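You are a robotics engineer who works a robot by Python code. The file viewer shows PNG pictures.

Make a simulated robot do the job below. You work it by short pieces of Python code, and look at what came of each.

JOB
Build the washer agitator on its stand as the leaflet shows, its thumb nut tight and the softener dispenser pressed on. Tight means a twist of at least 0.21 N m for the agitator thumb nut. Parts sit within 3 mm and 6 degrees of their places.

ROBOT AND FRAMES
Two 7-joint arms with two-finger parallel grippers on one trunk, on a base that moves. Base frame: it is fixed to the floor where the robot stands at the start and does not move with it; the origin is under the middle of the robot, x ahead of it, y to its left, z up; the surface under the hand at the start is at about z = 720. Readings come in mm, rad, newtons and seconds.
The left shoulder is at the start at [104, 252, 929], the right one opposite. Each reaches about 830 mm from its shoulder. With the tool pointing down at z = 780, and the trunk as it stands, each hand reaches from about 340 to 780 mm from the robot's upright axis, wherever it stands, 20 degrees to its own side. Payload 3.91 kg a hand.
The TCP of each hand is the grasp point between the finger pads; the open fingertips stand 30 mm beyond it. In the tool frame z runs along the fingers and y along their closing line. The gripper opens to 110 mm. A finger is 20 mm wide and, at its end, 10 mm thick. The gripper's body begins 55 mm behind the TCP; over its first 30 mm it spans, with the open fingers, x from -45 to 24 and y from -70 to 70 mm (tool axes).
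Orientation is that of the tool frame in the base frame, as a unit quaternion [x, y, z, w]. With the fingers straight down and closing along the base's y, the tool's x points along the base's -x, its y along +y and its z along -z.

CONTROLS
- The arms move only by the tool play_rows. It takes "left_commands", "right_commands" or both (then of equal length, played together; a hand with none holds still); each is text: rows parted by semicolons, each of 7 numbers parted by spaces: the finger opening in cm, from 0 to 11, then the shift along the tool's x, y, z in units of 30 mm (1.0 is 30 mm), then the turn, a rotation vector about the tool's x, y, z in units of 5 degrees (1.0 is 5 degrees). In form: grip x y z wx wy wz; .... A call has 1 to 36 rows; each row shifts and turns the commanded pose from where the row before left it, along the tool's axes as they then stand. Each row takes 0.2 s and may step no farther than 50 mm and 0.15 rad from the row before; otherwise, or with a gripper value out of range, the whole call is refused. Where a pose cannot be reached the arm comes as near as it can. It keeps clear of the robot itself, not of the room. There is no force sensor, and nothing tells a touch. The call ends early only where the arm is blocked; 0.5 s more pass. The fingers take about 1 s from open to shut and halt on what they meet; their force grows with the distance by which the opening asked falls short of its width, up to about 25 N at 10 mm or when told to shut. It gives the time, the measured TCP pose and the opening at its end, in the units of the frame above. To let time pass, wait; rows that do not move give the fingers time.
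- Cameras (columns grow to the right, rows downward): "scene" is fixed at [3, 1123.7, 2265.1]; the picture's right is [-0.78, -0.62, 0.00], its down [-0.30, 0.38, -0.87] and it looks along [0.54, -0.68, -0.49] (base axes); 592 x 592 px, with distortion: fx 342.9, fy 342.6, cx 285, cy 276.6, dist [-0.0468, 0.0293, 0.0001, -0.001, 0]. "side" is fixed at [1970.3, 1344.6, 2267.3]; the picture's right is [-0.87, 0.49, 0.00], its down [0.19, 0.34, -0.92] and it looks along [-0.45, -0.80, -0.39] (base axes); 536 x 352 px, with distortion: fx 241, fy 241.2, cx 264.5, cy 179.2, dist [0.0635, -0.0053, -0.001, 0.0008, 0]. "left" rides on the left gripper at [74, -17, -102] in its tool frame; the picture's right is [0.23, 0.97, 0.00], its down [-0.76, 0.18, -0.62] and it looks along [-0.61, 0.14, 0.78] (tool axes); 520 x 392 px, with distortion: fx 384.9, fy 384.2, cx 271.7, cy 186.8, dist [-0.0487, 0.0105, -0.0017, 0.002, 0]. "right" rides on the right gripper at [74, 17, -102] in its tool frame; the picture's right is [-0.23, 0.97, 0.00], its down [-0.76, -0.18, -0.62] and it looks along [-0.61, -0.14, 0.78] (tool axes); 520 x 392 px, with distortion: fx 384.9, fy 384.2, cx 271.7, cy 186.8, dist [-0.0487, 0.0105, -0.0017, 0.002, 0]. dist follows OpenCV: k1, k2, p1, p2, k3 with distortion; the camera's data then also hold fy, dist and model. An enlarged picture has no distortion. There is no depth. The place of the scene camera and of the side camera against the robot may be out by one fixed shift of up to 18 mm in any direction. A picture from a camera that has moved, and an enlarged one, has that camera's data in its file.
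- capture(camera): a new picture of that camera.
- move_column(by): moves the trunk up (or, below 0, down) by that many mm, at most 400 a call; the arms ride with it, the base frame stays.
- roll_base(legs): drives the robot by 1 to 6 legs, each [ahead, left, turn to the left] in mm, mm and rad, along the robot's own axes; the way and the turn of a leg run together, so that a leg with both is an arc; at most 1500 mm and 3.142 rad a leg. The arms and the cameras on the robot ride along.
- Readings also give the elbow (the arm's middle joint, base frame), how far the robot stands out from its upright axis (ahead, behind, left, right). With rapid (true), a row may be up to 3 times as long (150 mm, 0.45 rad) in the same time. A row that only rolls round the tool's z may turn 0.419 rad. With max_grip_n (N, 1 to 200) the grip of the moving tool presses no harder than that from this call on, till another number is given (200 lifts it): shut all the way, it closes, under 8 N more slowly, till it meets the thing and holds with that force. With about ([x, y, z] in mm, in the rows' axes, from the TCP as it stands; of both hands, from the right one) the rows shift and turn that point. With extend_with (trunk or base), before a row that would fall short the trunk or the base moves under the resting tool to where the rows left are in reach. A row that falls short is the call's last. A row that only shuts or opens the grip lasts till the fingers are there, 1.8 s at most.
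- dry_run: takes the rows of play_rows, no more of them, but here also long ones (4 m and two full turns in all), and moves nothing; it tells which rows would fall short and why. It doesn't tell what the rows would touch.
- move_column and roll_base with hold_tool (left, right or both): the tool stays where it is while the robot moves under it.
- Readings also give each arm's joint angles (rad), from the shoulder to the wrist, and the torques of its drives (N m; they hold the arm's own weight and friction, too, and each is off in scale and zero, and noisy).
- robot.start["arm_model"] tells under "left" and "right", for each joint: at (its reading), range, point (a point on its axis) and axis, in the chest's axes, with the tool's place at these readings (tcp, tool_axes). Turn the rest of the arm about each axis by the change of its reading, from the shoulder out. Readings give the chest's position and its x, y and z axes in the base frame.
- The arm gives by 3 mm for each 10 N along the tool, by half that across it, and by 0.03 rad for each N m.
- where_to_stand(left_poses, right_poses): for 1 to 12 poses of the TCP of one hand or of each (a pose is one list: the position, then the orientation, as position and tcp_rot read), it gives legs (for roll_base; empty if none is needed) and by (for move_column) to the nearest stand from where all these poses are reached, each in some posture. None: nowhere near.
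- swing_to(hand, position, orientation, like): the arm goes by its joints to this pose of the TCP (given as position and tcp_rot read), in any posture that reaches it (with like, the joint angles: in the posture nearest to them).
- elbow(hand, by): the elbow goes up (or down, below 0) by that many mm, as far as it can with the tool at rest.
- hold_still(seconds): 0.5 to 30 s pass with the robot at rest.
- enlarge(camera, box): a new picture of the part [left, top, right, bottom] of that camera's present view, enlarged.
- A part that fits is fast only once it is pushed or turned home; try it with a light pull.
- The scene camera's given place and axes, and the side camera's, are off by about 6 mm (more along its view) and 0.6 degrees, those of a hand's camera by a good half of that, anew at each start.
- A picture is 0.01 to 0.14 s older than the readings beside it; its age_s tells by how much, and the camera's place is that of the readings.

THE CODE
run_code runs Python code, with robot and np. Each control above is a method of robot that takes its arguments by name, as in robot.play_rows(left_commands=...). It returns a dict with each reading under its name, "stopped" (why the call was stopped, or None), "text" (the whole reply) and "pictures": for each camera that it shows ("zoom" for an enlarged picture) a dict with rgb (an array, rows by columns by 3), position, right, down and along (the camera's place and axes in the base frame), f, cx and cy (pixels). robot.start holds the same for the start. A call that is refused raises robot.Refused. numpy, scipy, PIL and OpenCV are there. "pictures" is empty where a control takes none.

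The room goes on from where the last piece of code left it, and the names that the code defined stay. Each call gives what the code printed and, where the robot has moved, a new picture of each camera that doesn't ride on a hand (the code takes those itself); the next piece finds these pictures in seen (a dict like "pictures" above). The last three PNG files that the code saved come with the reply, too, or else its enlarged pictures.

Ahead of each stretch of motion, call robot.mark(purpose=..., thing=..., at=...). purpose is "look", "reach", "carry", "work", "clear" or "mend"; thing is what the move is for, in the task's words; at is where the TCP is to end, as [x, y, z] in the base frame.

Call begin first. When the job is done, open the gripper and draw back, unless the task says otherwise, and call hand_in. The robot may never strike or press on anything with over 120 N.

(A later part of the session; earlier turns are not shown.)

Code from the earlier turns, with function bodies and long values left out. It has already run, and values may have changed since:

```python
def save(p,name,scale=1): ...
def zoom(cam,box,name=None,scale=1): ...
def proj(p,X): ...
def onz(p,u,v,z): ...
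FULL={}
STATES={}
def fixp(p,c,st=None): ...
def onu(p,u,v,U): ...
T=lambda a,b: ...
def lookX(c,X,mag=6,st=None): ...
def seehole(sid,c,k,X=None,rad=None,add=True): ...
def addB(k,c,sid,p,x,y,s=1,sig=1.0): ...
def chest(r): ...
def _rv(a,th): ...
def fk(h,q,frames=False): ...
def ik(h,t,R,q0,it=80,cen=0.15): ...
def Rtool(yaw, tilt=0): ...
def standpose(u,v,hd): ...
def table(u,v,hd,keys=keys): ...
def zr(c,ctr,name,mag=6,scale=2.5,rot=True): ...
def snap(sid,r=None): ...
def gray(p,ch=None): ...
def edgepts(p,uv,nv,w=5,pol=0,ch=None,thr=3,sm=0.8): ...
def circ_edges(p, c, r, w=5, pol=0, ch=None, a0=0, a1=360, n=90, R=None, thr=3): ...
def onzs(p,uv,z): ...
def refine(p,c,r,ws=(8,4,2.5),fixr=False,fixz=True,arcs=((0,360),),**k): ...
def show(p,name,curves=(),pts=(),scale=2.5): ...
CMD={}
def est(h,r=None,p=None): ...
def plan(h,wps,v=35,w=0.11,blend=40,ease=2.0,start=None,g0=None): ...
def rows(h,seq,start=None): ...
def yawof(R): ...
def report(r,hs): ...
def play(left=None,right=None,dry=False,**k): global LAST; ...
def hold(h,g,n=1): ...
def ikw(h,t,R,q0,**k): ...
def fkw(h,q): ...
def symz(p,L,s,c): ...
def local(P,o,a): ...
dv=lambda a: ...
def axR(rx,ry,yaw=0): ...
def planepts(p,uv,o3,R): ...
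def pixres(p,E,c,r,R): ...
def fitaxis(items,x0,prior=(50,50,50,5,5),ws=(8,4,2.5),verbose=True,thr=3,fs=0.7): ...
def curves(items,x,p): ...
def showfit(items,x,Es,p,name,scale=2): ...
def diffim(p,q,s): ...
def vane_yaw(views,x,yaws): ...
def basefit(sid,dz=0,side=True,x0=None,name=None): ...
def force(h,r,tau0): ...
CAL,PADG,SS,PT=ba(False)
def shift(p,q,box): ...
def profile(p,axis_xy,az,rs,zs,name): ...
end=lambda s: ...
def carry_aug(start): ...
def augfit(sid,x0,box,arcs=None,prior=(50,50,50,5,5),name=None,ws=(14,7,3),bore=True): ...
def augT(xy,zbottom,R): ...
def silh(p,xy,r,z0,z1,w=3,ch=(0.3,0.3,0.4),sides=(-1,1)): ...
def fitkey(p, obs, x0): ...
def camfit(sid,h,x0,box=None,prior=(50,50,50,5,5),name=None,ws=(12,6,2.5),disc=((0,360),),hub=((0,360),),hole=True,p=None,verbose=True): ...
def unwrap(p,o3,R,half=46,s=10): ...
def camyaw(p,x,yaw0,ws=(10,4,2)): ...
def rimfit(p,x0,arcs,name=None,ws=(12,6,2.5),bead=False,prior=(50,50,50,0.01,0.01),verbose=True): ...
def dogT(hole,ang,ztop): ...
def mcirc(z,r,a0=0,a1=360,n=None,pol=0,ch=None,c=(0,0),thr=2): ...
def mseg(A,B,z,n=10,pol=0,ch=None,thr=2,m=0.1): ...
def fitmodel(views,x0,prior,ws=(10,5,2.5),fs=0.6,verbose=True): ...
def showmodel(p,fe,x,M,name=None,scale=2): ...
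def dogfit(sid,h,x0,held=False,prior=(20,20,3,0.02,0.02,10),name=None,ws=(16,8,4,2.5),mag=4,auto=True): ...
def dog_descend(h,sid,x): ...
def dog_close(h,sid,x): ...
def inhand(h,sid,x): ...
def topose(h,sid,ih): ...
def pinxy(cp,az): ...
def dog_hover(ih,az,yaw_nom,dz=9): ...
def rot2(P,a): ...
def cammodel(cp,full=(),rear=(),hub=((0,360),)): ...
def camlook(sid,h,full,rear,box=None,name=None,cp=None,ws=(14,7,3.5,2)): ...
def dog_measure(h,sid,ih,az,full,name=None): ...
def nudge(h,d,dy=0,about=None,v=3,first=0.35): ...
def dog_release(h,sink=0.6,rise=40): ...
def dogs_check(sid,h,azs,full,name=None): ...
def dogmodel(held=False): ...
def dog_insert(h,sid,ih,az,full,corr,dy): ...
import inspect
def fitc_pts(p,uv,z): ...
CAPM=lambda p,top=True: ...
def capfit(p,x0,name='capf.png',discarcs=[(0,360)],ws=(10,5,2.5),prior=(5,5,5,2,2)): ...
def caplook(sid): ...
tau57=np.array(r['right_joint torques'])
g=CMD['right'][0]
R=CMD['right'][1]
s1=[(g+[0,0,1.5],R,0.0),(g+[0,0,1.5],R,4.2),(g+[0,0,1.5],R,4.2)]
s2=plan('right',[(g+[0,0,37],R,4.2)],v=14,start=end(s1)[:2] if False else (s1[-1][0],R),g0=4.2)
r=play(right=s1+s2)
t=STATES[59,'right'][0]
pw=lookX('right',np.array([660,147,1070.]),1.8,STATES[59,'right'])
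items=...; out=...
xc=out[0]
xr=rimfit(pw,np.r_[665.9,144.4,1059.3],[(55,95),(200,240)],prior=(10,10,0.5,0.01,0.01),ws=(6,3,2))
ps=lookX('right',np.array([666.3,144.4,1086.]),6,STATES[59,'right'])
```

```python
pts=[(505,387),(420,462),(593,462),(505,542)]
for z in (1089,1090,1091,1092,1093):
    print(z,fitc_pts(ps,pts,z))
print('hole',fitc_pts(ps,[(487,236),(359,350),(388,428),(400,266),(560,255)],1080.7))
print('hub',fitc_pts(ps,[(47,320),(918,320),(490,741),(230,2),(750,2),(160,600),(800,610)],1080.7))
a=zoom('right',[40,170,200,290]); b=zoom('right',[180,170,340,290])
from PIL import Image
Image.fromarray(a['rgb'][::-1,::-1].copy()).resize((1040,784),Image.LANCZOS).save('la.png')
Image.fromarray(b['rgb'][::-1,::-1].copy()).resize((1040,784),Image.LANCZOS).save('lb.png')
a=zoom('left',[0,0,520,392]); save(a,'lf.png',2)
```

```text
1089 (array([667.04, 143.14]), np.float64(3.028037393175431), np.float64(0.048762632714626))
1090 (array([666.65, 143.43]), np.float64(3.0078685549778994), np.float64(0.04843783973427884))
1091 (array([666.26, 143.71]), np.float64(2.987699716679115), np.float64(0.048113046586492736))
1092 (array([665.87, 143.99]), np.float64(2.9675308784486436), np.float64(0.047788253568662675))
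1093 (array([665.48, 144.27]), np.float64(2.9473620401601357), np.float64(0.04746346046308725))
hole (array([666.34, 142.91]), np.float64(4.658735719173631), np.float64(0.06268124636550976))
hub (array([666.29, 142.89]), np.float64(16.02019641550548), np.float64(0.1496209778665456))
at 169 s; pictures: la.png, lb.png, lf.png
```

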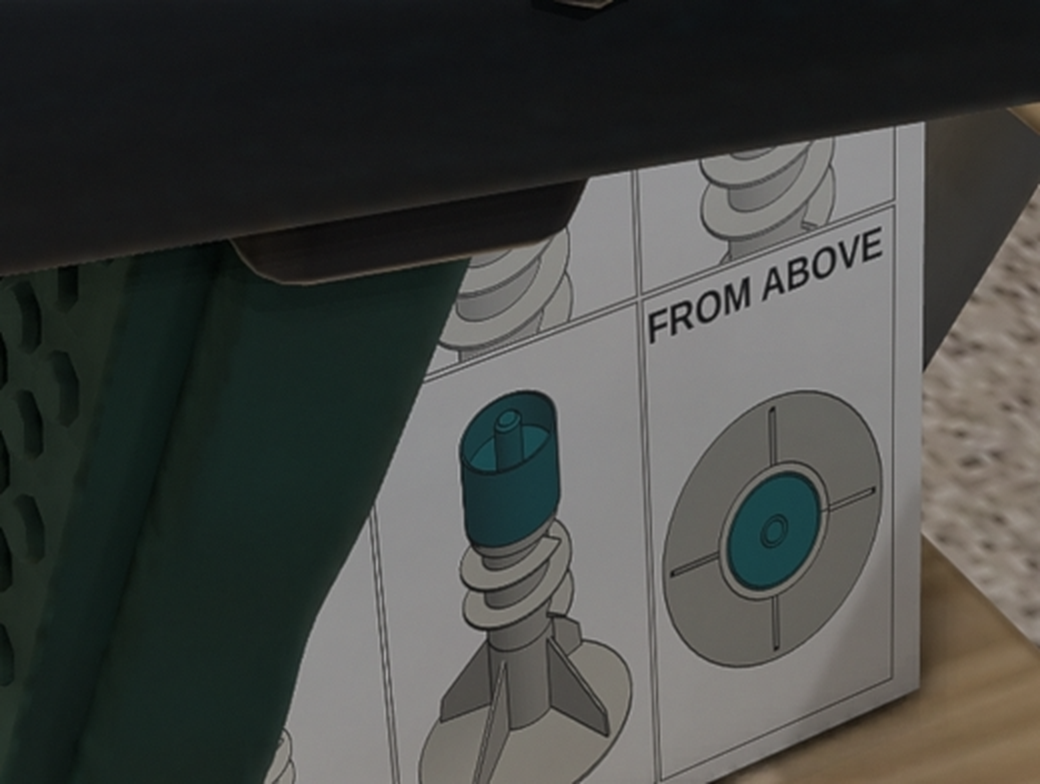

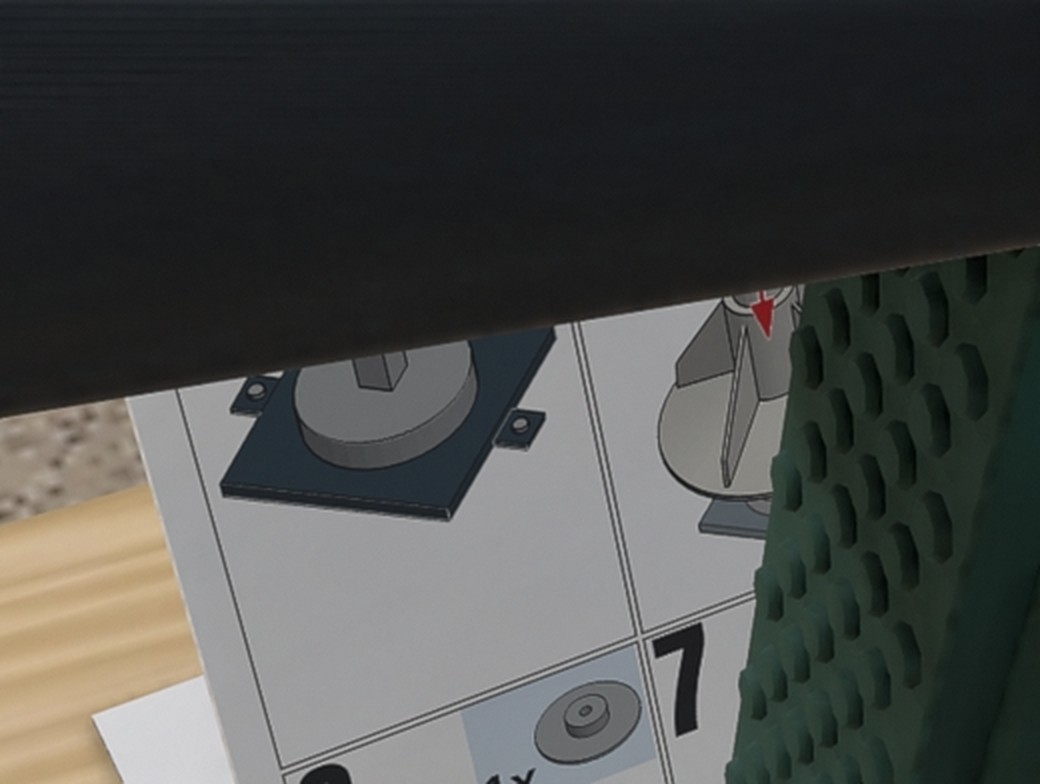

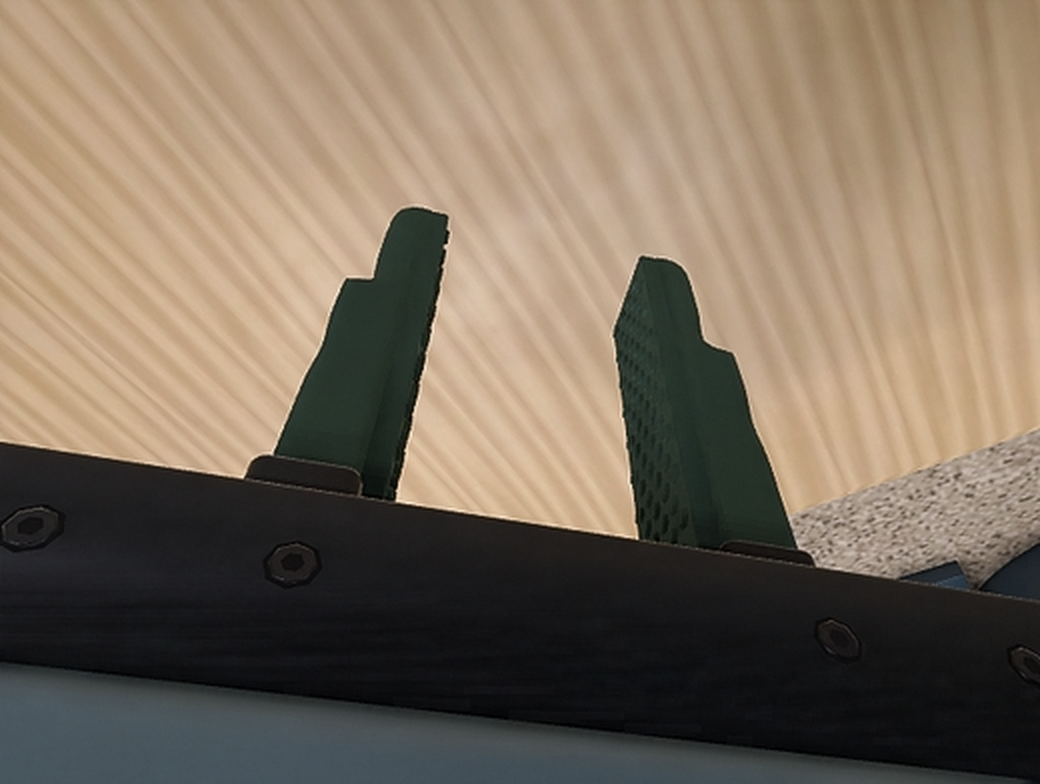

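```python
pf=fixp(FULL['right'],'right',STATES[59,'right'])
save(pf,'r59.png',2)
print({k:np.round(v,1) for k,v in PT.items()})
print('leaflet corner', onz(a if False else pf,58,188,719.7))
R=CMD['right'][1]
dh=np.array([516.5,-232.4,884.])
seqR=plan('right',[(np.array([590,10,1137.]),R,4.2),(np.array([522,-215,970.]),R,4.2),(dh,R,4.2)],v=42,blend=80)
play(right=seqR,dry=True)
n=PT['nut']; RL=CMD['left'][1]
seqL=plan('left',[(np.array([n[0]+8,n[1]+8,830.]),RL,3.8),(np.array([n[0],n[1],786.]),RL,3.8)],v=35,blend=40)
play(left=seqL,dry=True)
```

```text
{'A': array([579.6,  98.1, 727.2]), 'B': array([619.7, 230.2, 727.3]), 'C': array([712.2,  58.1, 727.3]), 'D': array([752.2, 190.8, 727.1]), 'S1': array([641.9,  65.6, 724.9]), 'S2': array([689.1, 222.6, 725.6]), 'aug': array([975.5, 101.9, 878.7]), 'cam': array([681.3, 508.9, 741.4]), 'cap': array([501.7, -45.9, 732.6]), 'dog1': array([861.6, 171.4, 734.7]), 'dog2': array([672.8, -39.1, 734.7]), 'dog3': array([ 604. , -110. ,  734.7]), 'dog4': array([ 430.2, -132.1,  734.7]), 'nut': array([675.3, 320.3, 732.6]), 'shaft': array([665.7, 144.5, 788.2]), 'stud0': array([ 952.1,  424.4, 1061.5]), 'v1': array([935.4, 534.7, 727.5]), 'v2': array([1061.3,  442.6,  728.3]), 'v3': array([840.8, 409.5, 727.8]), 'v4': array([967.3, 314. , 726. ])}
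leaflet corner [ 699.56 -366.31  719.7 ]
15 rows: every row is in reach
7 rows: every row is in reach
at 169 s; pictures: scene, side, r59.png
```

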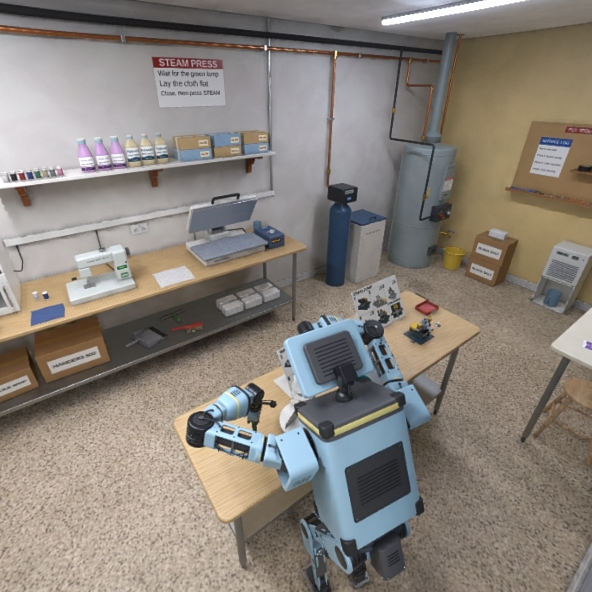

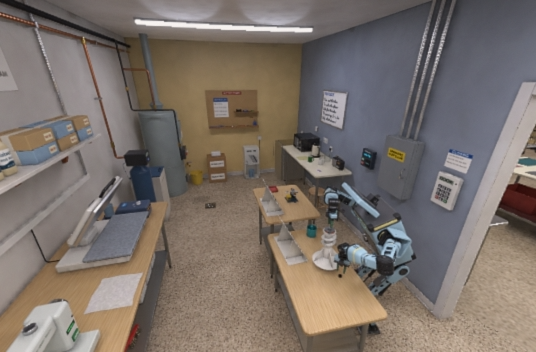

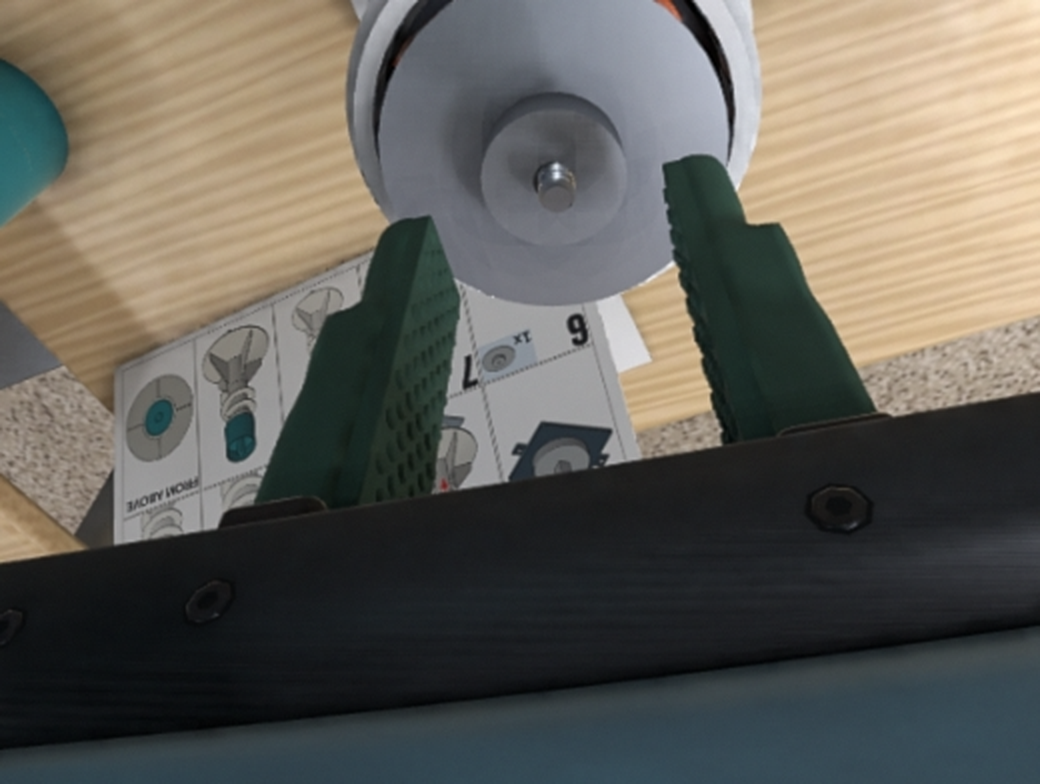

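```python
robot.mark(purpose='reach',thing='softener dispenser',at=[float(v) for v in dh])
r=play(right=seqR)
robot.mark(purpose='reach',thing='agitator thumb nut',at=[float(n[0]),float(n[1]),752.0])
r=play(left=seqL)
snap(60)
pn=lookX('left',n,4,STATES[60,'left']); save(pn,'nut.png',2)
pd=fixp(FULL['right'],'right',STATES[60,'right']); save(pd,'r60.png',2)
save(FULL['left'],'l60.png',2)
```

```text
NOTE ["right joints allow a turn about the tool's z of: [5.411, -0.349]"]
t 172.0 stopped None
right at [ 517.19 -233.62  881.43] err [ 0.69 -1.22 -2.57] rot err(deg) [0.14 0.09 0.01] yaw -25.3 w 41.9 q [ 2.07  1.22 -1.75  1.82 -1.61  1.41 -2.57] tau [11.4  -0.91  7.11  0.94 -0.05 -0.01  0.01]
chest [322.8, 321.8, 1134.7]
NOTE ["left joints allow a turn about the tool's z of: [5.76, -0.524]"]
t 173.7 stopped None
left at [677.07 319.72 785.57] err [ 1.8  -0.58 -0.43] rot err(deg) [0.11 0.03 0.02] yaw 30.0 w 38.0 q [ 2.06  0.66 -2.1   2.19  1.25 -1.15  2.6 ] tau [17.83  0.01  5.38  2.99 -0.04  0.3  -0.1 ]
chest [323.4, 322.0, 1133.0]
at 174 s; pictures: scene, side, nut.png, r60.png, l60.png
```

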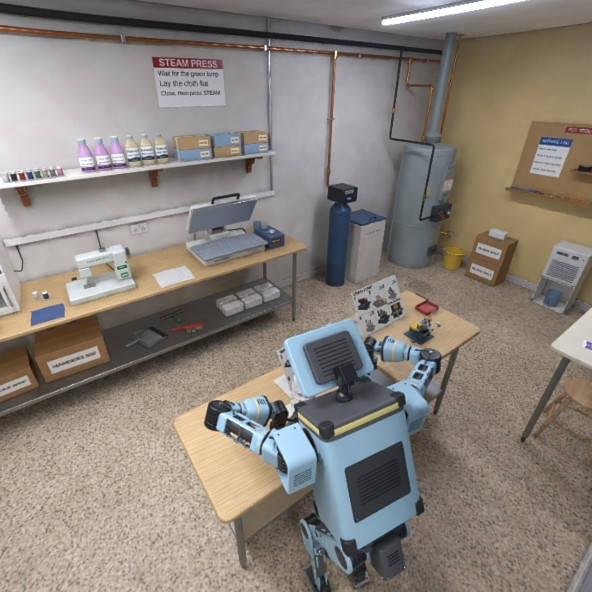

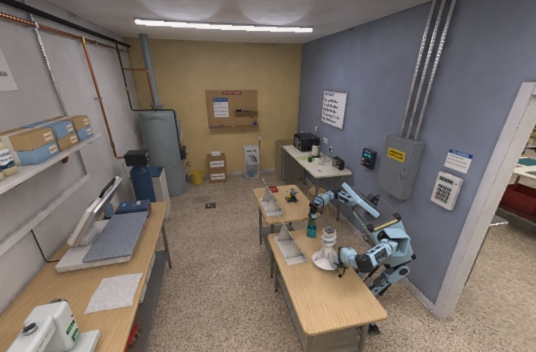

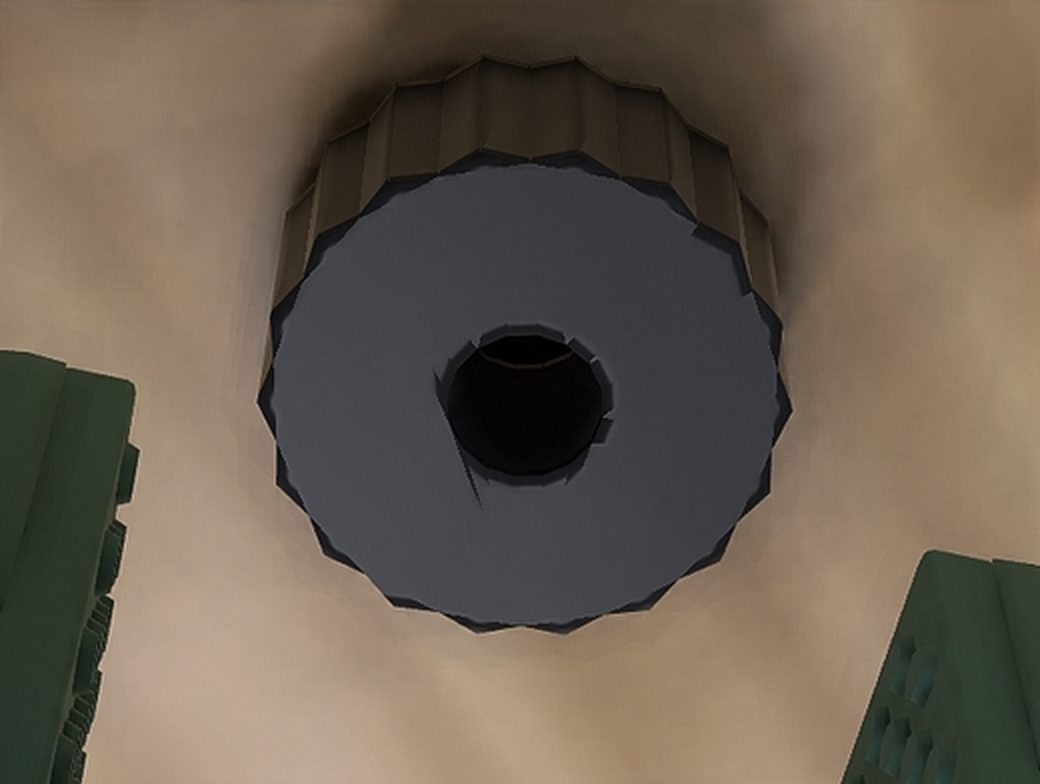

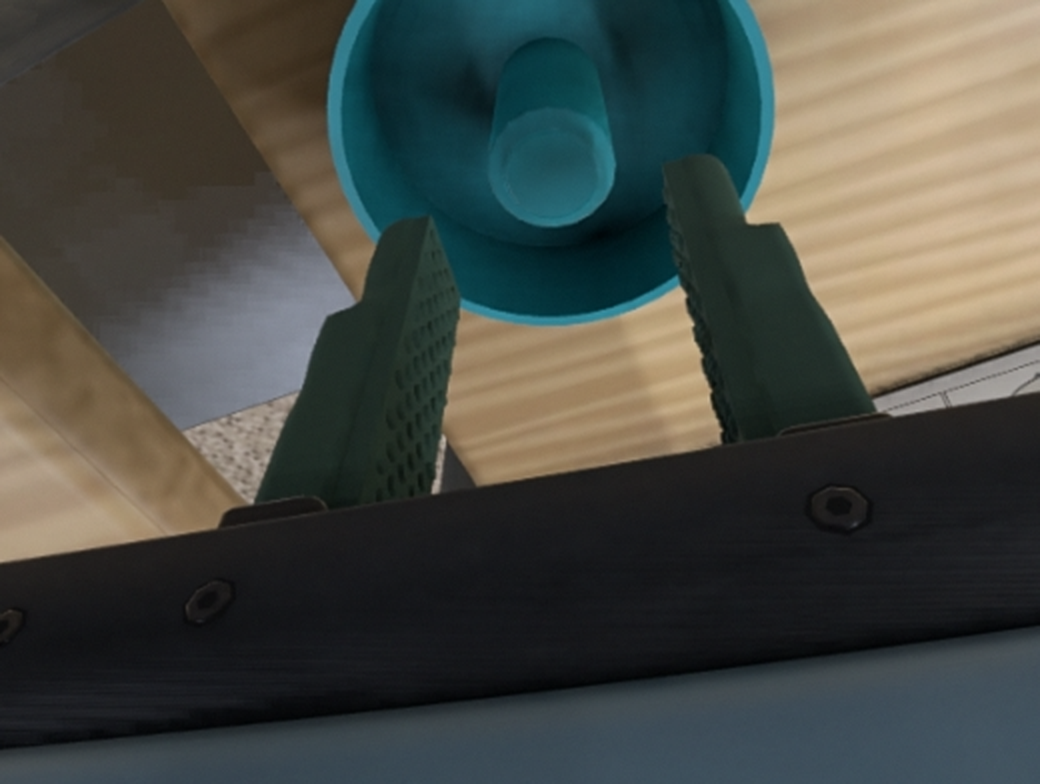

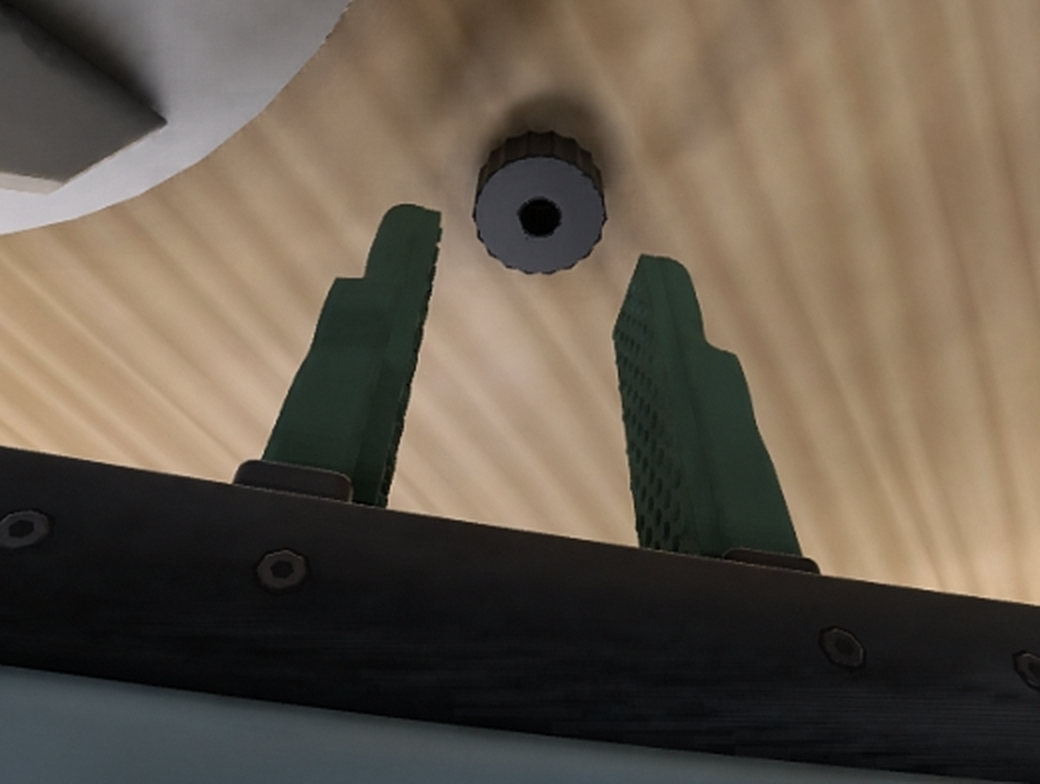

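```python
top=[(481,150),(577,151),(669,181),(739,243),(783,322),(792,410),(770,491),(721,560),(650,609),(566,633),(478,632),(393,605),(325,553),(277,483),(258,401),(272,314),(316,237),(388,179)]
bot=[(486,55),(577,57),(661,87),(726,146),(768,222),(398,84),(329,140),(286,213)]
for z in (731.3,732.3,733.3): print('top',z,fitc_pts(pn,top,z))
for z in (719.7,720.2,720.7): print('bot',z,fitc_pts(pn,bot,z))
cN,rN,_=fitc_pts(pn,top,732.3)
P=np.array([onz(pn,u/2,v/2,732.3) for u,v in top])[:,:2]-cN
az=np.degrees(np.arctan2(P[:,1],P[:,0])); print(np.round(az%20,1))
print('hole',fitc_pts(pn,[(525,333),(448,400),(604,405),(525,475)],732.3),fitc_pts(pn,[(525,323),(437,398),(615,405),(525,487)],732.7))
print('valley',fitc_pts(pn,[(530,157),(525,626),(272,358),(781,366),(700,220),(357,218),(365,577),(680,580)],732.3))
t60,R60=STATES[60,'left']; print(t60,CMD['left'][0],yawof(R60))
```

```text
top 731.3 (array([676.08, 321.42]), np.float64(15.157398471113803), np.float64(0.1424056997848666))
top 732.3 (array([675.7 , 321.08]), np.float64(15.060816333949813), np.float64(0.14149829825604243))
top 733.3 (array([675.33, 320.74]), np.float64(14.96423419681745), np.float64(0.14059089669120972))
bot 719.7 (array([675.36, 320.74]), np.float64(14.931617793083237), np.float64(0.08384024118924316))
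bot 720.2 (array([675.19, 320.59]), np.float64(14.88732028741815), np.float64(0.08359151303682033))
bot 720.7 (array([675.02, 320.43]), np.float64(14.843022781752616), np.float64(0.08334278489095759))
[12.1 12.5 12.7 12.7 12.4 11.7 11.8 11.8 11.9 12.1 12.2 11.9 12.1 12.2 12.3 11.7 11.8 12.1]
hole (array([675.73, 321.13]), np.float64(4.3815332196675785), np.float64(0.002851831353875234)) (array([675.65, 321.04]), np.float64(5.021582157377442), np.float64(0.026695457000097456))
valley (array([675.72, 321.11]), np.float64(14.412214693789043), np.float64(0.1059582223115143))
[677.54 320.59 785.21] [675.26 320.3  786.  ] 29.951432397500128
at 174 s; pictures: none, as the robot has not moved
```

```python
nut0=np.array([675.35,320.75,733.7])
g=CMD['left'][0]+np.r_[nut0[:2]-t60[:2],751.9-t60[2]]
RL=Rtool(32)
s1=plan('left',[(g,RL,3.8)],v=14)
s2=[(g,RL,0.0)]*4
r=play(left=s1+s2)
snap(61)
t61=STATES[61,'left'][0]; print(t61)
pn=lookX('left',nut0,3.2,STATES[61,'left']); save(pn,'nut.png',2)
```

```text
NOTE ["left joints allow a turn about the tool's z of: [5.76, -0.349]"]
t 176.1 stopped None
left at [674.41 319.15 752.26] err [ 1.34 -1.31 -0.43] rot err(deg) [ 0.14 -0.08  0.16] yaw 32.2 w 28.1 q [ 1.98  0.64 -2.12  2.14  1.17 -1.12  2.64] tau [17.26 -0.17  5.14  3.1  -0.07  0.16 -0.13]
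chest [323.4, 322.1, 1133.0]
[675.11 319.07 752.73]
at 176 s; pictures: scene, side, nut.png
```

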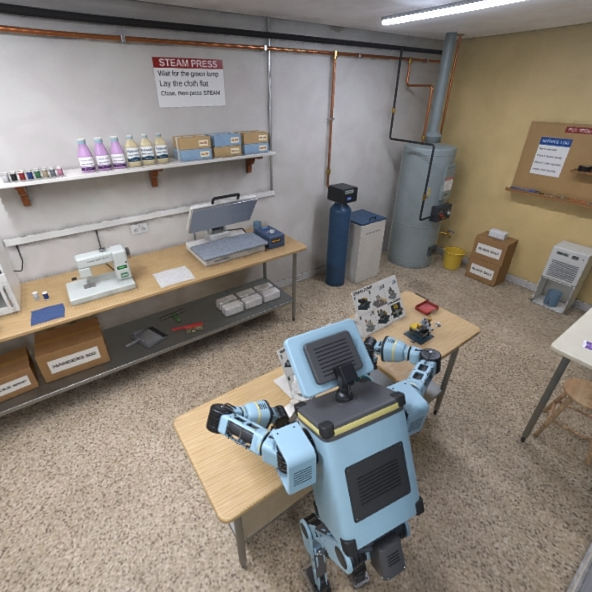

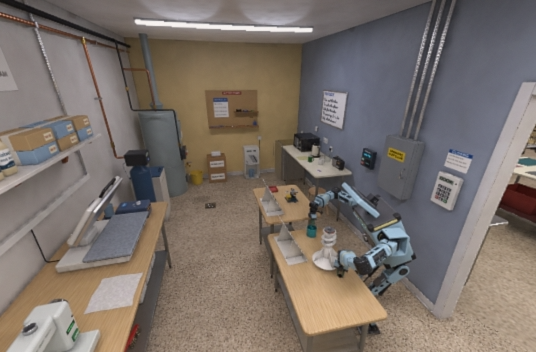

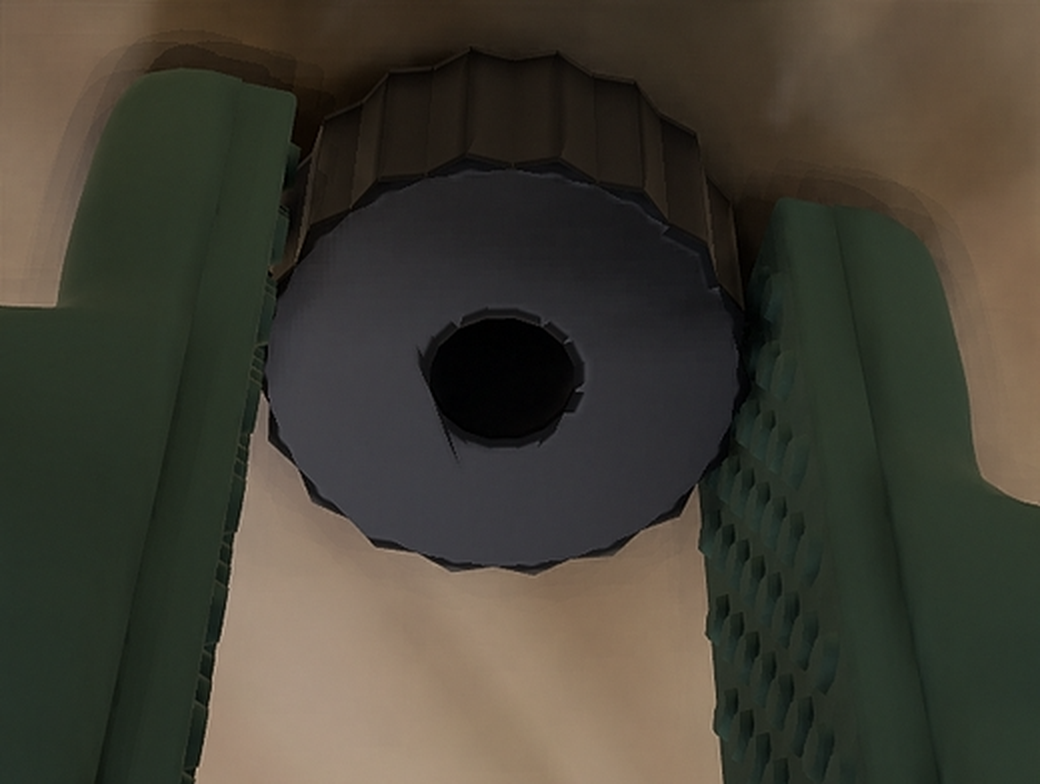

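```python
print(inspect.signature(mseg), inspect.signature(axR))
from scipy.optimize import least_squares
from scipy.spatial.transform import Rotation as Rot
def nutpts(x,ks,z,r=15.0):
    R=(Rot.from_rotvec(np.radians([x[3],x[4],0]))*Rot.from_euler('z',x[5],degrees=True)).as_matrix()
    a=np.radians(20*np.array(ks))
    return x[:3]+np.c_[r*np.cos(a),r*np.sin(a),np.full(len(a),z)]@R.T
def nutpnp(p,top,bot,x0,H=13.0,prior=(5,5,5,2,2,5),sc=2):
    ks=np.arange(18)
    def assoc(uv,z):
        U=proj(p,nutpts(x0,ks,z))*sc
        return [int(np.argmin(np.linalg.norm(U-np.array(q),axis=1))) for q in uv]
    kt=assoc(top,H); kb=assoc(bot,0.0) if len(bot) else []
    def f(x):
        o=[(proj(p,nutpts(x,kt,H))*sc-np.array(top)).ravel()]
        if len(bot): o.append((proj(p,nutpts(x,kb,0.0))*sc-np.array(bot)).ravel())
        return np.r_[np.concatenate(o)/1.5,(x-x0)/np.array(prior)]
    s=least_squares(f,x0); 
    print('nut',np.round(s.x,2),'rms',np.round(np.sqrt(np.mean(s.fun[:-6]**2))*1.5,2),kt,kb,'sd',np.round(np.sqrt(np.diag(np.linalg.inv(s.jac.T@s.jac))),2))
    return s.x
top61=[(467,153),(559,158),(643,188),(707,245),(724,458),(679,513),(612,555),(535,574),(453,572),(375,547),(312,502),(270,440),(377,181),(308,226)]
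bot61=[(470,47),(557,51),(637,81),(697,133),(388,72),(324,117)]
for H in (12.5,13,13.5):
    x61=nutpnp(pn,top61,bot61,np.array([675.3,319.5,720.2,0,0,12.]),H)
```

```text
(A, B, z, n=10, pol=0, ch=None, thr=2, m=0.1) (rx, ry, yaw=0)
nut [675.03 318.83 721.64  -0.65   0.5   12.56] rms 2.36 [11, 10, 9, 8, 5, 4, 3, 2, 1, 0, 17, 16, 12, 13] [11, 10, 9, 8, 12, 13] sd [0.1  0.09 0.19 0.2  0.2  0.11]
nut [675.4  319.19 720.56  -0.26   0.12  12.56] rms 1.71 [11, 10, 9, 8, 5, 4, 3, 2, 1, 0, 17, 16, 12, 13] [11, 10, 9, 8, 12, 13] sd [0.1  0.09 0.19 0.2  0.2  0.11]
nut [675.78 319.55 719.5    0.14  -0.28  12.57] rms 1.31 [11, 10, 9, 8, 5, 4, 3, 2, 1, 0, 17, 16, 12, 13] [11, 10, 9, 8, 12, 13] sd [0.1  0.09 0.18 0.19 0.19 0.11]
at 176 s; pictures: none, as the robot has not moved
```

```python
t61,R61=STATES[61,'left']
NIH=R61.T@(x61[:3]+[0,0,-0.25]-t61); print('nut bottom in tool',NIH)
STUD=np.array([666.3,144.4,1091.0])
Y0=68
RH=Rtool(Y0)
hov=STUD+[0,0,7.5]-RH@NIH; print(hov)
g0=CMD['left'][0]
seq=plan('left',[(g0+[3,5,70],Rtool(32),0),(np.array([695,340,960.]),Rtool(34),0),(np.array([690,290,1138.]),Rtool(45),0),(hov+[4,30,7],Rtool(66),0),(hov,RH,0)],v=[25,40,40,35,18],blend=55)
for s in seq: print(np.round(s[0],0), round(np.hypot(s[0][0]-665.8,s[0][1]-144.3)), round(yawof(s[1])))
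play(left=seq,dry=True)
```

```text
nut bottom in tool [-0.77 -0.03 33.49]
[ 665.98  143.7  1131.99]
[673. 321. 759.] 177 32
[674. 322. 777.] 178 32
[675. 324. 802.] 180 32
[677. 326. 828.] 182 32
[682. 330. 867.] 187 33
[688. 334. 906.] 191 33
[692. 336. 945.] 193 34
[694. 332. 985.] 189 36
[ 693.  322. 1023.] 180 38
[ 692.  312. 1061.] 169 40
[ 691.  300. 1098.] 158 43
[ 688.  277. 1127.] 134 46
[ 683.  250. 1137.] 107 52
[ 677.  216. 1139.] 73 58
[ 671.  182. 1139.] 38 64
[ 668.  161. 1136.] 17 67
[ 667.  148. 1133.] 4 68
[ 666.  144. 1132.] 1 68
18 rows: every row is in reach
at 176 s; pictures: scene, side
```

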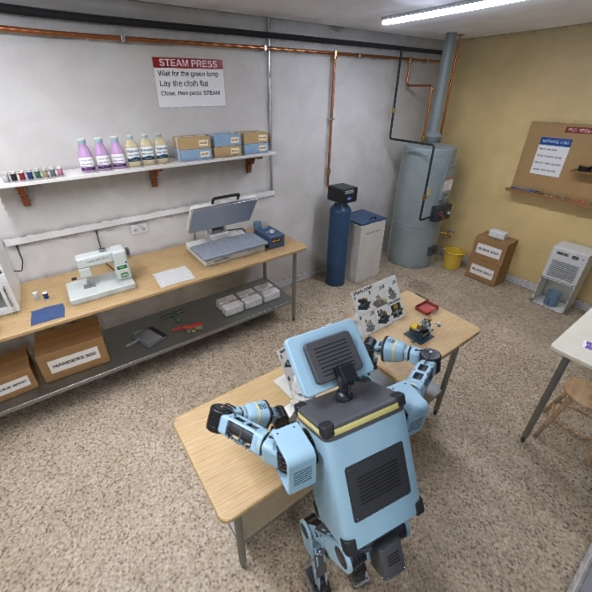

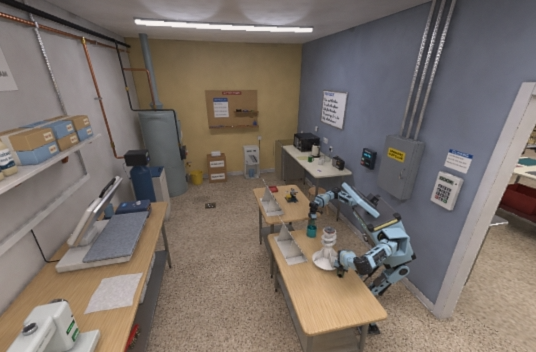

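```python
pre=hov+np.r_[17*dv(Y0+12)[:2],2.5]
seq=plan('left',[(g0+[3,5,70],Rtool(32),0),(np.array([695,340,960.]),Rtool(34),0),(np.array([690,290,1138.]),Rtool(45),0),(pre,RH,0)],v=[25,40,40,32],blend=55)
robot.mark(purpose='carry',thing='agitator thumb nut',at=[float(hov[0]),float(hov[1]),float(hov[2]-8)])
r=play(left=seq)
snap(62)
t62=STATES[62,'left'][0]; print(t62)
pn=lookX('left',STUD+np.r_[7*dv(Y0+12)[:2],7],2.6,STATES[62,'left']); save(pn,'nut.png',2)
save(FULL['left'],'l62.png',2)
```

```text
NOTE ["left joints allow a turn about the tool's z of: [6.109, -0.175]"]
t 179.9 stopped None
left at [ 669.08  160.4  1134.17] err [ 0.14 -0.04 -0.31] rot err(deg) [0.09 0.06 0.08] yaw 68.1 w 28.0 q [ 2.68  0.25 -1.72  1.65  2.18 -1.55  3.  ] tau [18.43  1.78  5.64 -2.01 -0.14  0.21 -0.12]
chest [323.4, 322.1, 1133.2]
[ 669.27  160.3  1134.27]
at 180 s; pictures: scene, side, nut.png, l62.png
```

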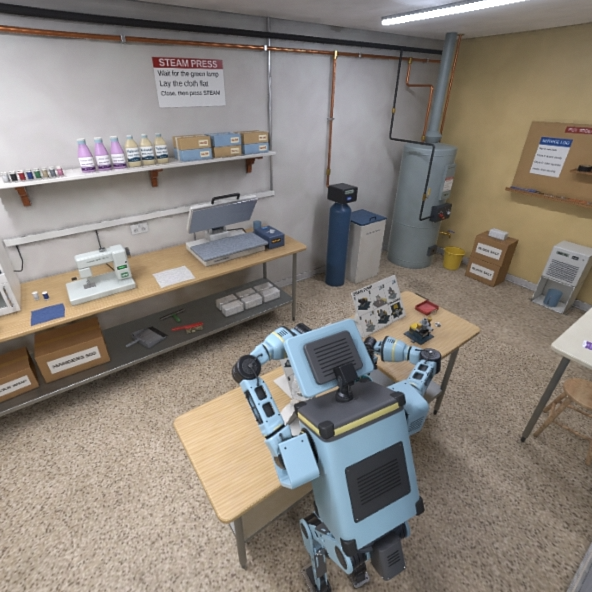

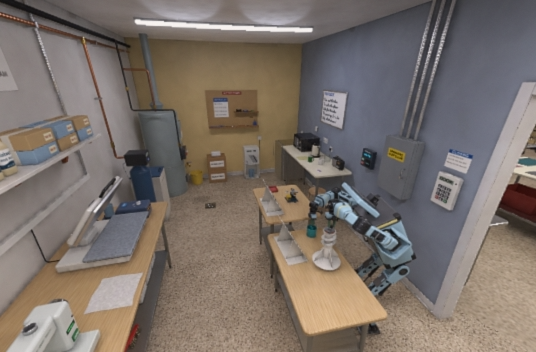

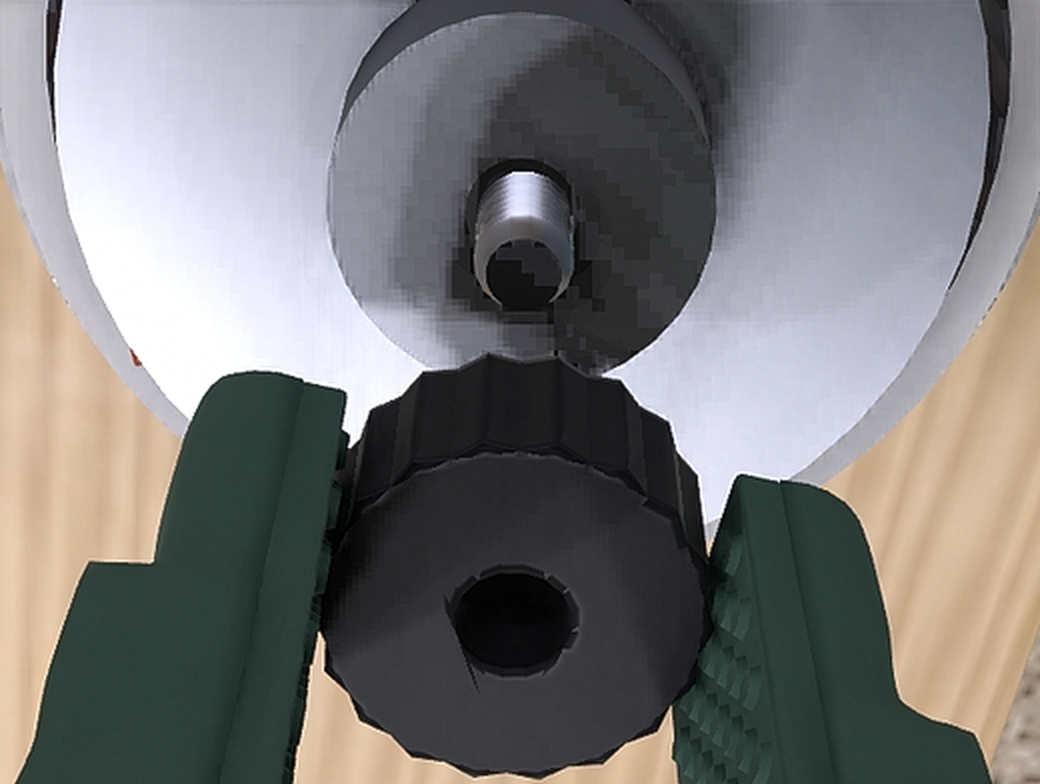

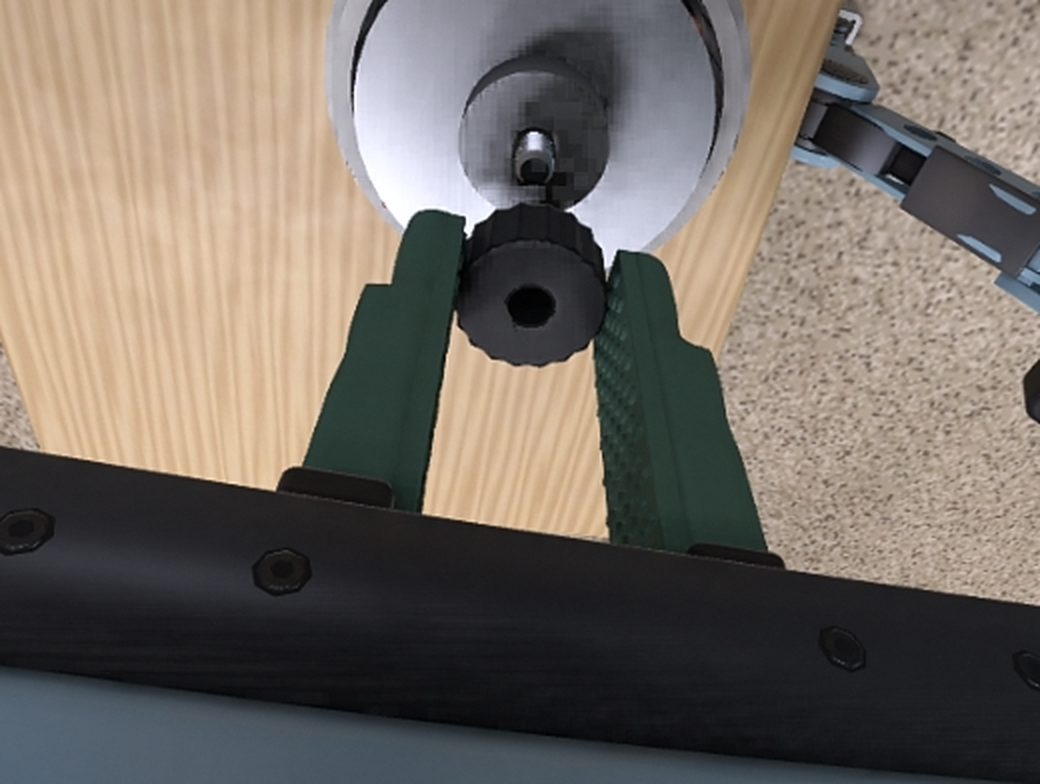

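```python
R62=STATES[62,'left'][1]
nb=t62+R62@NIH; print('nut bottom pred',nb)
top62=[(486,441),(560,444),(628,467),(681,512),(413,464),(689,684),(652,729),(599,763),(538,778),(472,776),(409,757),(357,720),(325,670)]
bot62=[(489,351),(558,353),(622,378),(669,421),(423,372),(371,409),(697,479)]
x62=nutpnp(pn,top62,bot62,np.r_[nb+[0,0,0.25],0,0,48.5],13.5)
pw=lookX('left',np.array([666,144,1075.]),1.7,STATES[62,'left'])
def capfitL(p,x0,hubarcs,discarcs,ws=(8,4,2),prior=(5,5,5,0.5,0.5),name='capf.png'):
    items=[(p,13,16.0,hubarcs,0,None),(p,2.8,39.9,discarcs,0,None)]
    x,Es=fitaxis(items,x0,prior=prior,ws=ws,thr=2)
    if name: showfit(items,x,Es,p,name)
    return x
xc=capfitL(pw,np.r_[666,143.8,1068,0,0],[(110,410)],[(-30,10),(150,190)])
ztop=xc[2]+13
print('hub manual',fitc_pts(pn,[(522,11),(328,190),(717,190),(380,42),(680,62),(370,320),(680,310)],ztop))
for dz in (9,10,11): print('stud top',dz,fitc_pts(pn,[(523,239),(486,272),(563,276),(523,309)],ztop+dz))
print('stud base',fitc_pts(pn,[(523,171),(480,196),(568,200),(500,176),(548,177)],ztop))
print('hole',fitc_pts(pn,[(521,158),(468,205),(577,208),(490,168),(555,170)],ztop))
```

```text
nut bottom pred [ 669.58  161.02 1100.79]
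nut [ 669.67  160.88 1101.09   -0.47   -0.49   48.04] rms 1.89 [11, 10, 9, 8, 12, 5, 4, 3, 2, 1, 0, 17, 16] [11, 10, 9, 8, 12, 13, 7] sd [0.05 0.15 0.23 0.24 0.23 0.14]
fit [ 666.63  143.74 1067.21   -0.3     0.02] sd [0.05 0.17 0.22 0.48 0.22] [(88, -0.01, 0.1), (26, 0.07, 0.2)]
hub manual (array([666.38, 143.18]), np.float64(16.294776014577423), np.float64(0.9400730474754102))
stud top 9 (array([666.41, 145.37]), np.float64(2.9879604424022776), np.float64(0.06425438403618156))
stud top 10 (array([666.33, 144.94]), np.float64(2.9677797024779755), np.float64(0.06382040873973605))
stud top 11 (array([666.25, 144.51]), np.float64(2.947598962491128), np.float64(0.0633864334731804))
stud base (array([666.44, 144.39]), np.float64(3.9925779580368297), np.float64(0.031780629345240285))
hole (array([666.45, 143.88]), np.float64(4.496513006332847), np.float64(0.052567544999233995))
at 180 s; pictures: capf.png
```

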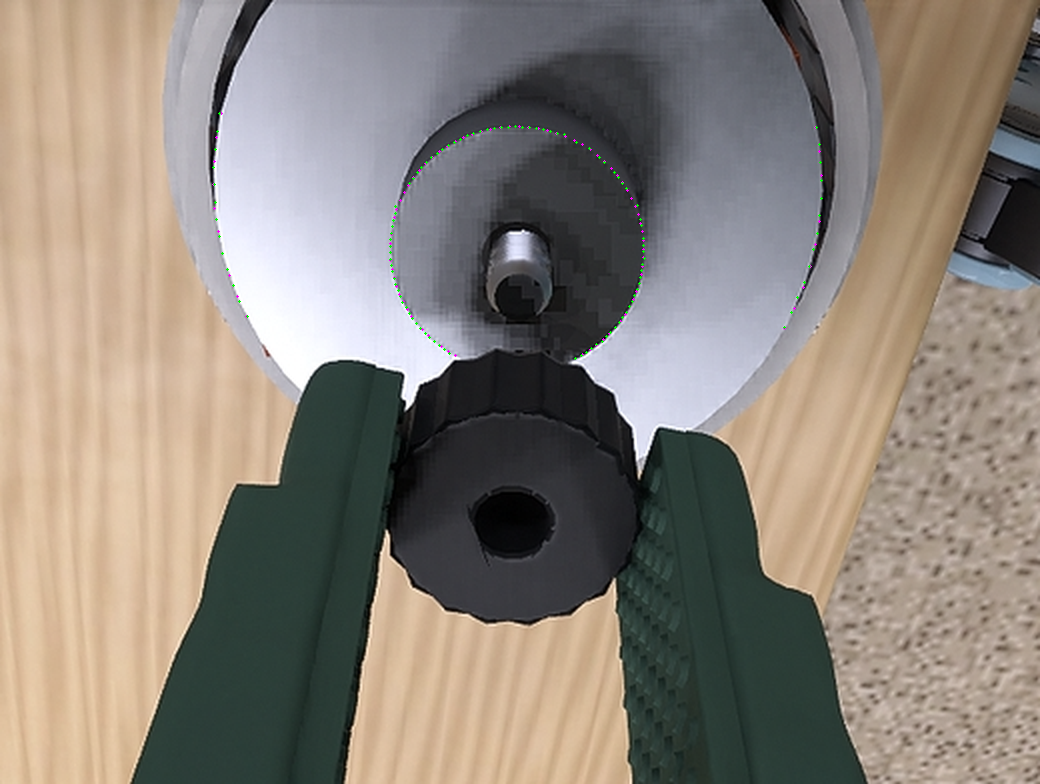

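```python
STUD=np.array([666.38,144.42,1091.2]); CAPC=np.array([666.55,143.8,1067.2])
nb=np.array([669.62,160.95,1100.8])
g=CMD['left'][0]; d=np.r_[STUD[:2]-nb[:2],1094.3-nb[2]]; print(d)
r=play(left=plan('left',[(g+d*[1,1,0.5],None,0),(g+d,None,0)],v=[7,3],blend=2))
snap(63)
def nutlook(sid,name='capf.png',mag=1.7,hub=None,disc=None,verbose=True):
    t,R=STATES[sid,'left']; y=yawof(R)
    pw=lookX('left',np.r_[t[:2]-9*dv(y+12)[:2],1075.],mag,STATES[sid,'left'])
    hub=hub or [(y+125,y+260)]; disc=disc or [(y-100,y-55),(y+85,y+125)]
    xc=capfitL(pw,np.r_[CAPC,0,0],hub,disc,prior=(5,5,0.7,0.2,0.2),ws=(6,3,2),name=name)
    nb=t+R@NIH
    print('tcp',t,'nut',nb,'nut-stud',nb-(xc[:3]+STUD-CAPC))
    return xc,nb,pw
xc,nb,pw=nutlook(63)
```

```text
[ -3.24 -16.53  -6.5 ]
NOTE ["left joints allow a turn about the tool's z of: [6.109, -0.175]"]
t 181.4 stopped None
left at [ 666.71  143.3  1130.11] err [ 1.01 -0.61  2.13] rot err(deg) [-0.06  0.1  -0.02] yaw 68.0 w 28.0 q [ 2.69  0.2  -1.74  1.59  2.18 -1.53  2.98] tau [19.16  1.57  6.04 -2.66 -0.08  0.1  -0.11]
chest [322.2, 322.0, 1133.6]
fit [ 666.79  144.58 1067.57   -0.76   -0.07] sd [0.06 0.22 0.24 0.58 0.19] [(33, 0.02, 0.11), (28, -0.08, 0.13)]
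tcp [ 667.88  143.86 1128.99] nut [ 668.23  144.63 1095.51] nut-stud [ 1.61 -0.57  3.94]
at 181 s; pictures: scene, side, capf.png
```

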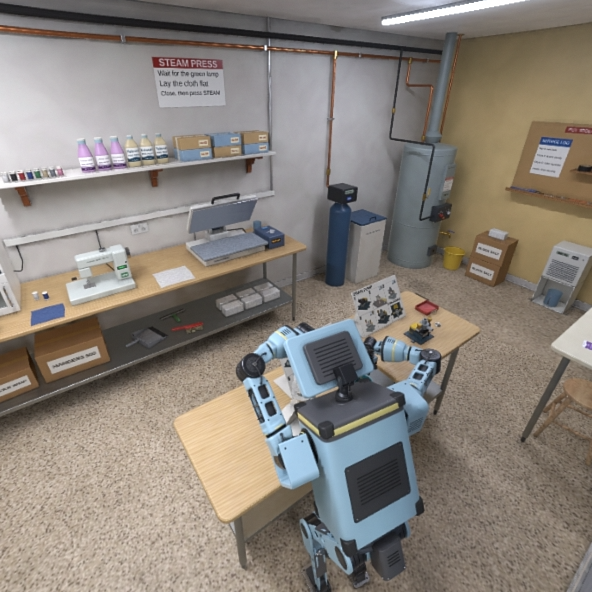

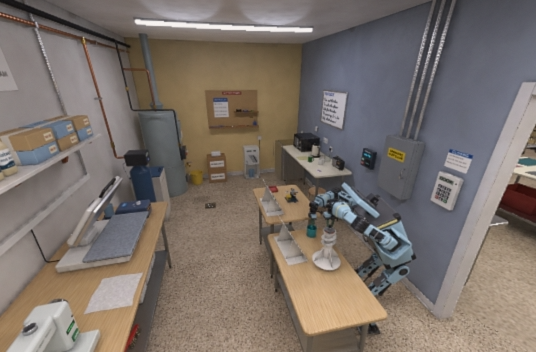

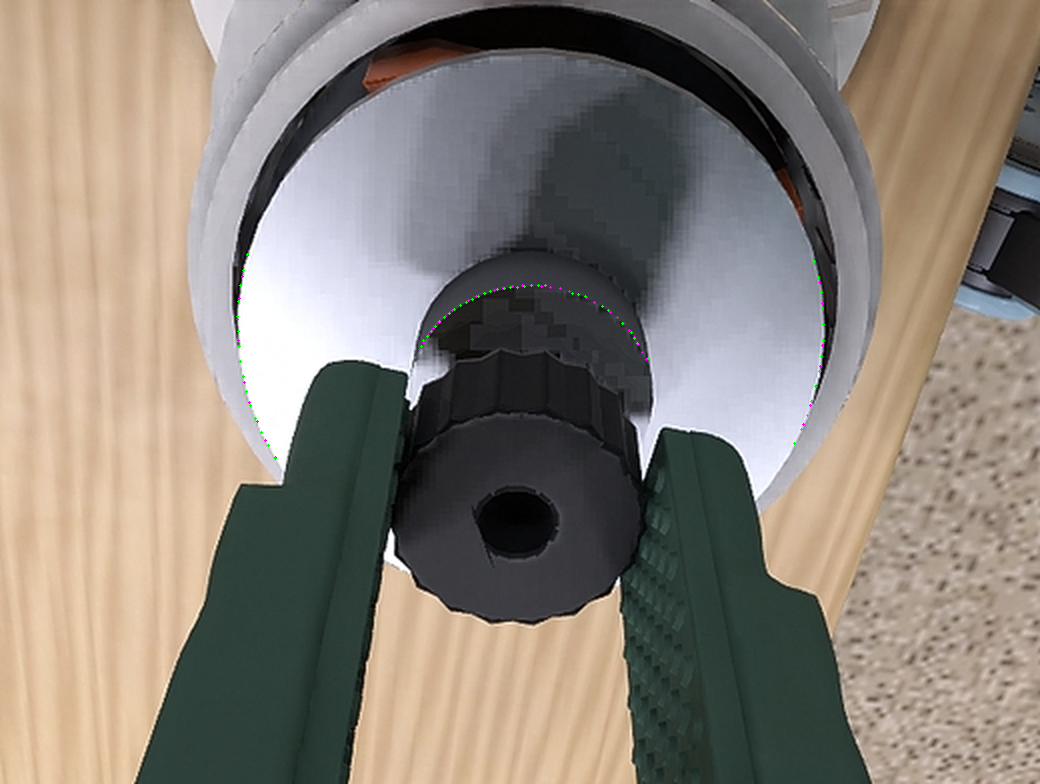

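```python
g=CMD['left'][0]
r=play(left=plan('left',[(g+[-1.5,0.5,-2.4],None,0)],v=2))
snap(64)
xc,nb,pw=nutlook(64)
tau64=np.array(r['left_joint torques'])
```

```text
NOTE ["left joints allow a turn about the tool's z of: [6.109, -0.175]"]
t 182.4 stopped None
left at [ 665.42  144.76 1127.07] err [1.22 0.35 1.48] rot err(deg) [-0.06  0.1  -0.02] yaw 68.0 w 28.0 q [ 2.68  0.2  -1.75  1.61  2.18 -1.53  2.99] tau [18.37  2.64  5.28 -2.39 -0.13  0.2  -0.02]
chest [322.3, 322.0, 1133.6]
fit [ 666.53  144.63 1067.51   -0.89   -0.02] sd [0.06 0.21 0.23 0.56 0.16] [(38, 0.0, 0.1), (28, -0.02, 0.14)]
tcp [ 666.54  144.89 1126.07] nut [ 666.87  145.6  1092.59] nut-stud [0.51 0.35 1.08]
at 182 s; pictures: scene, side, capf.png
```

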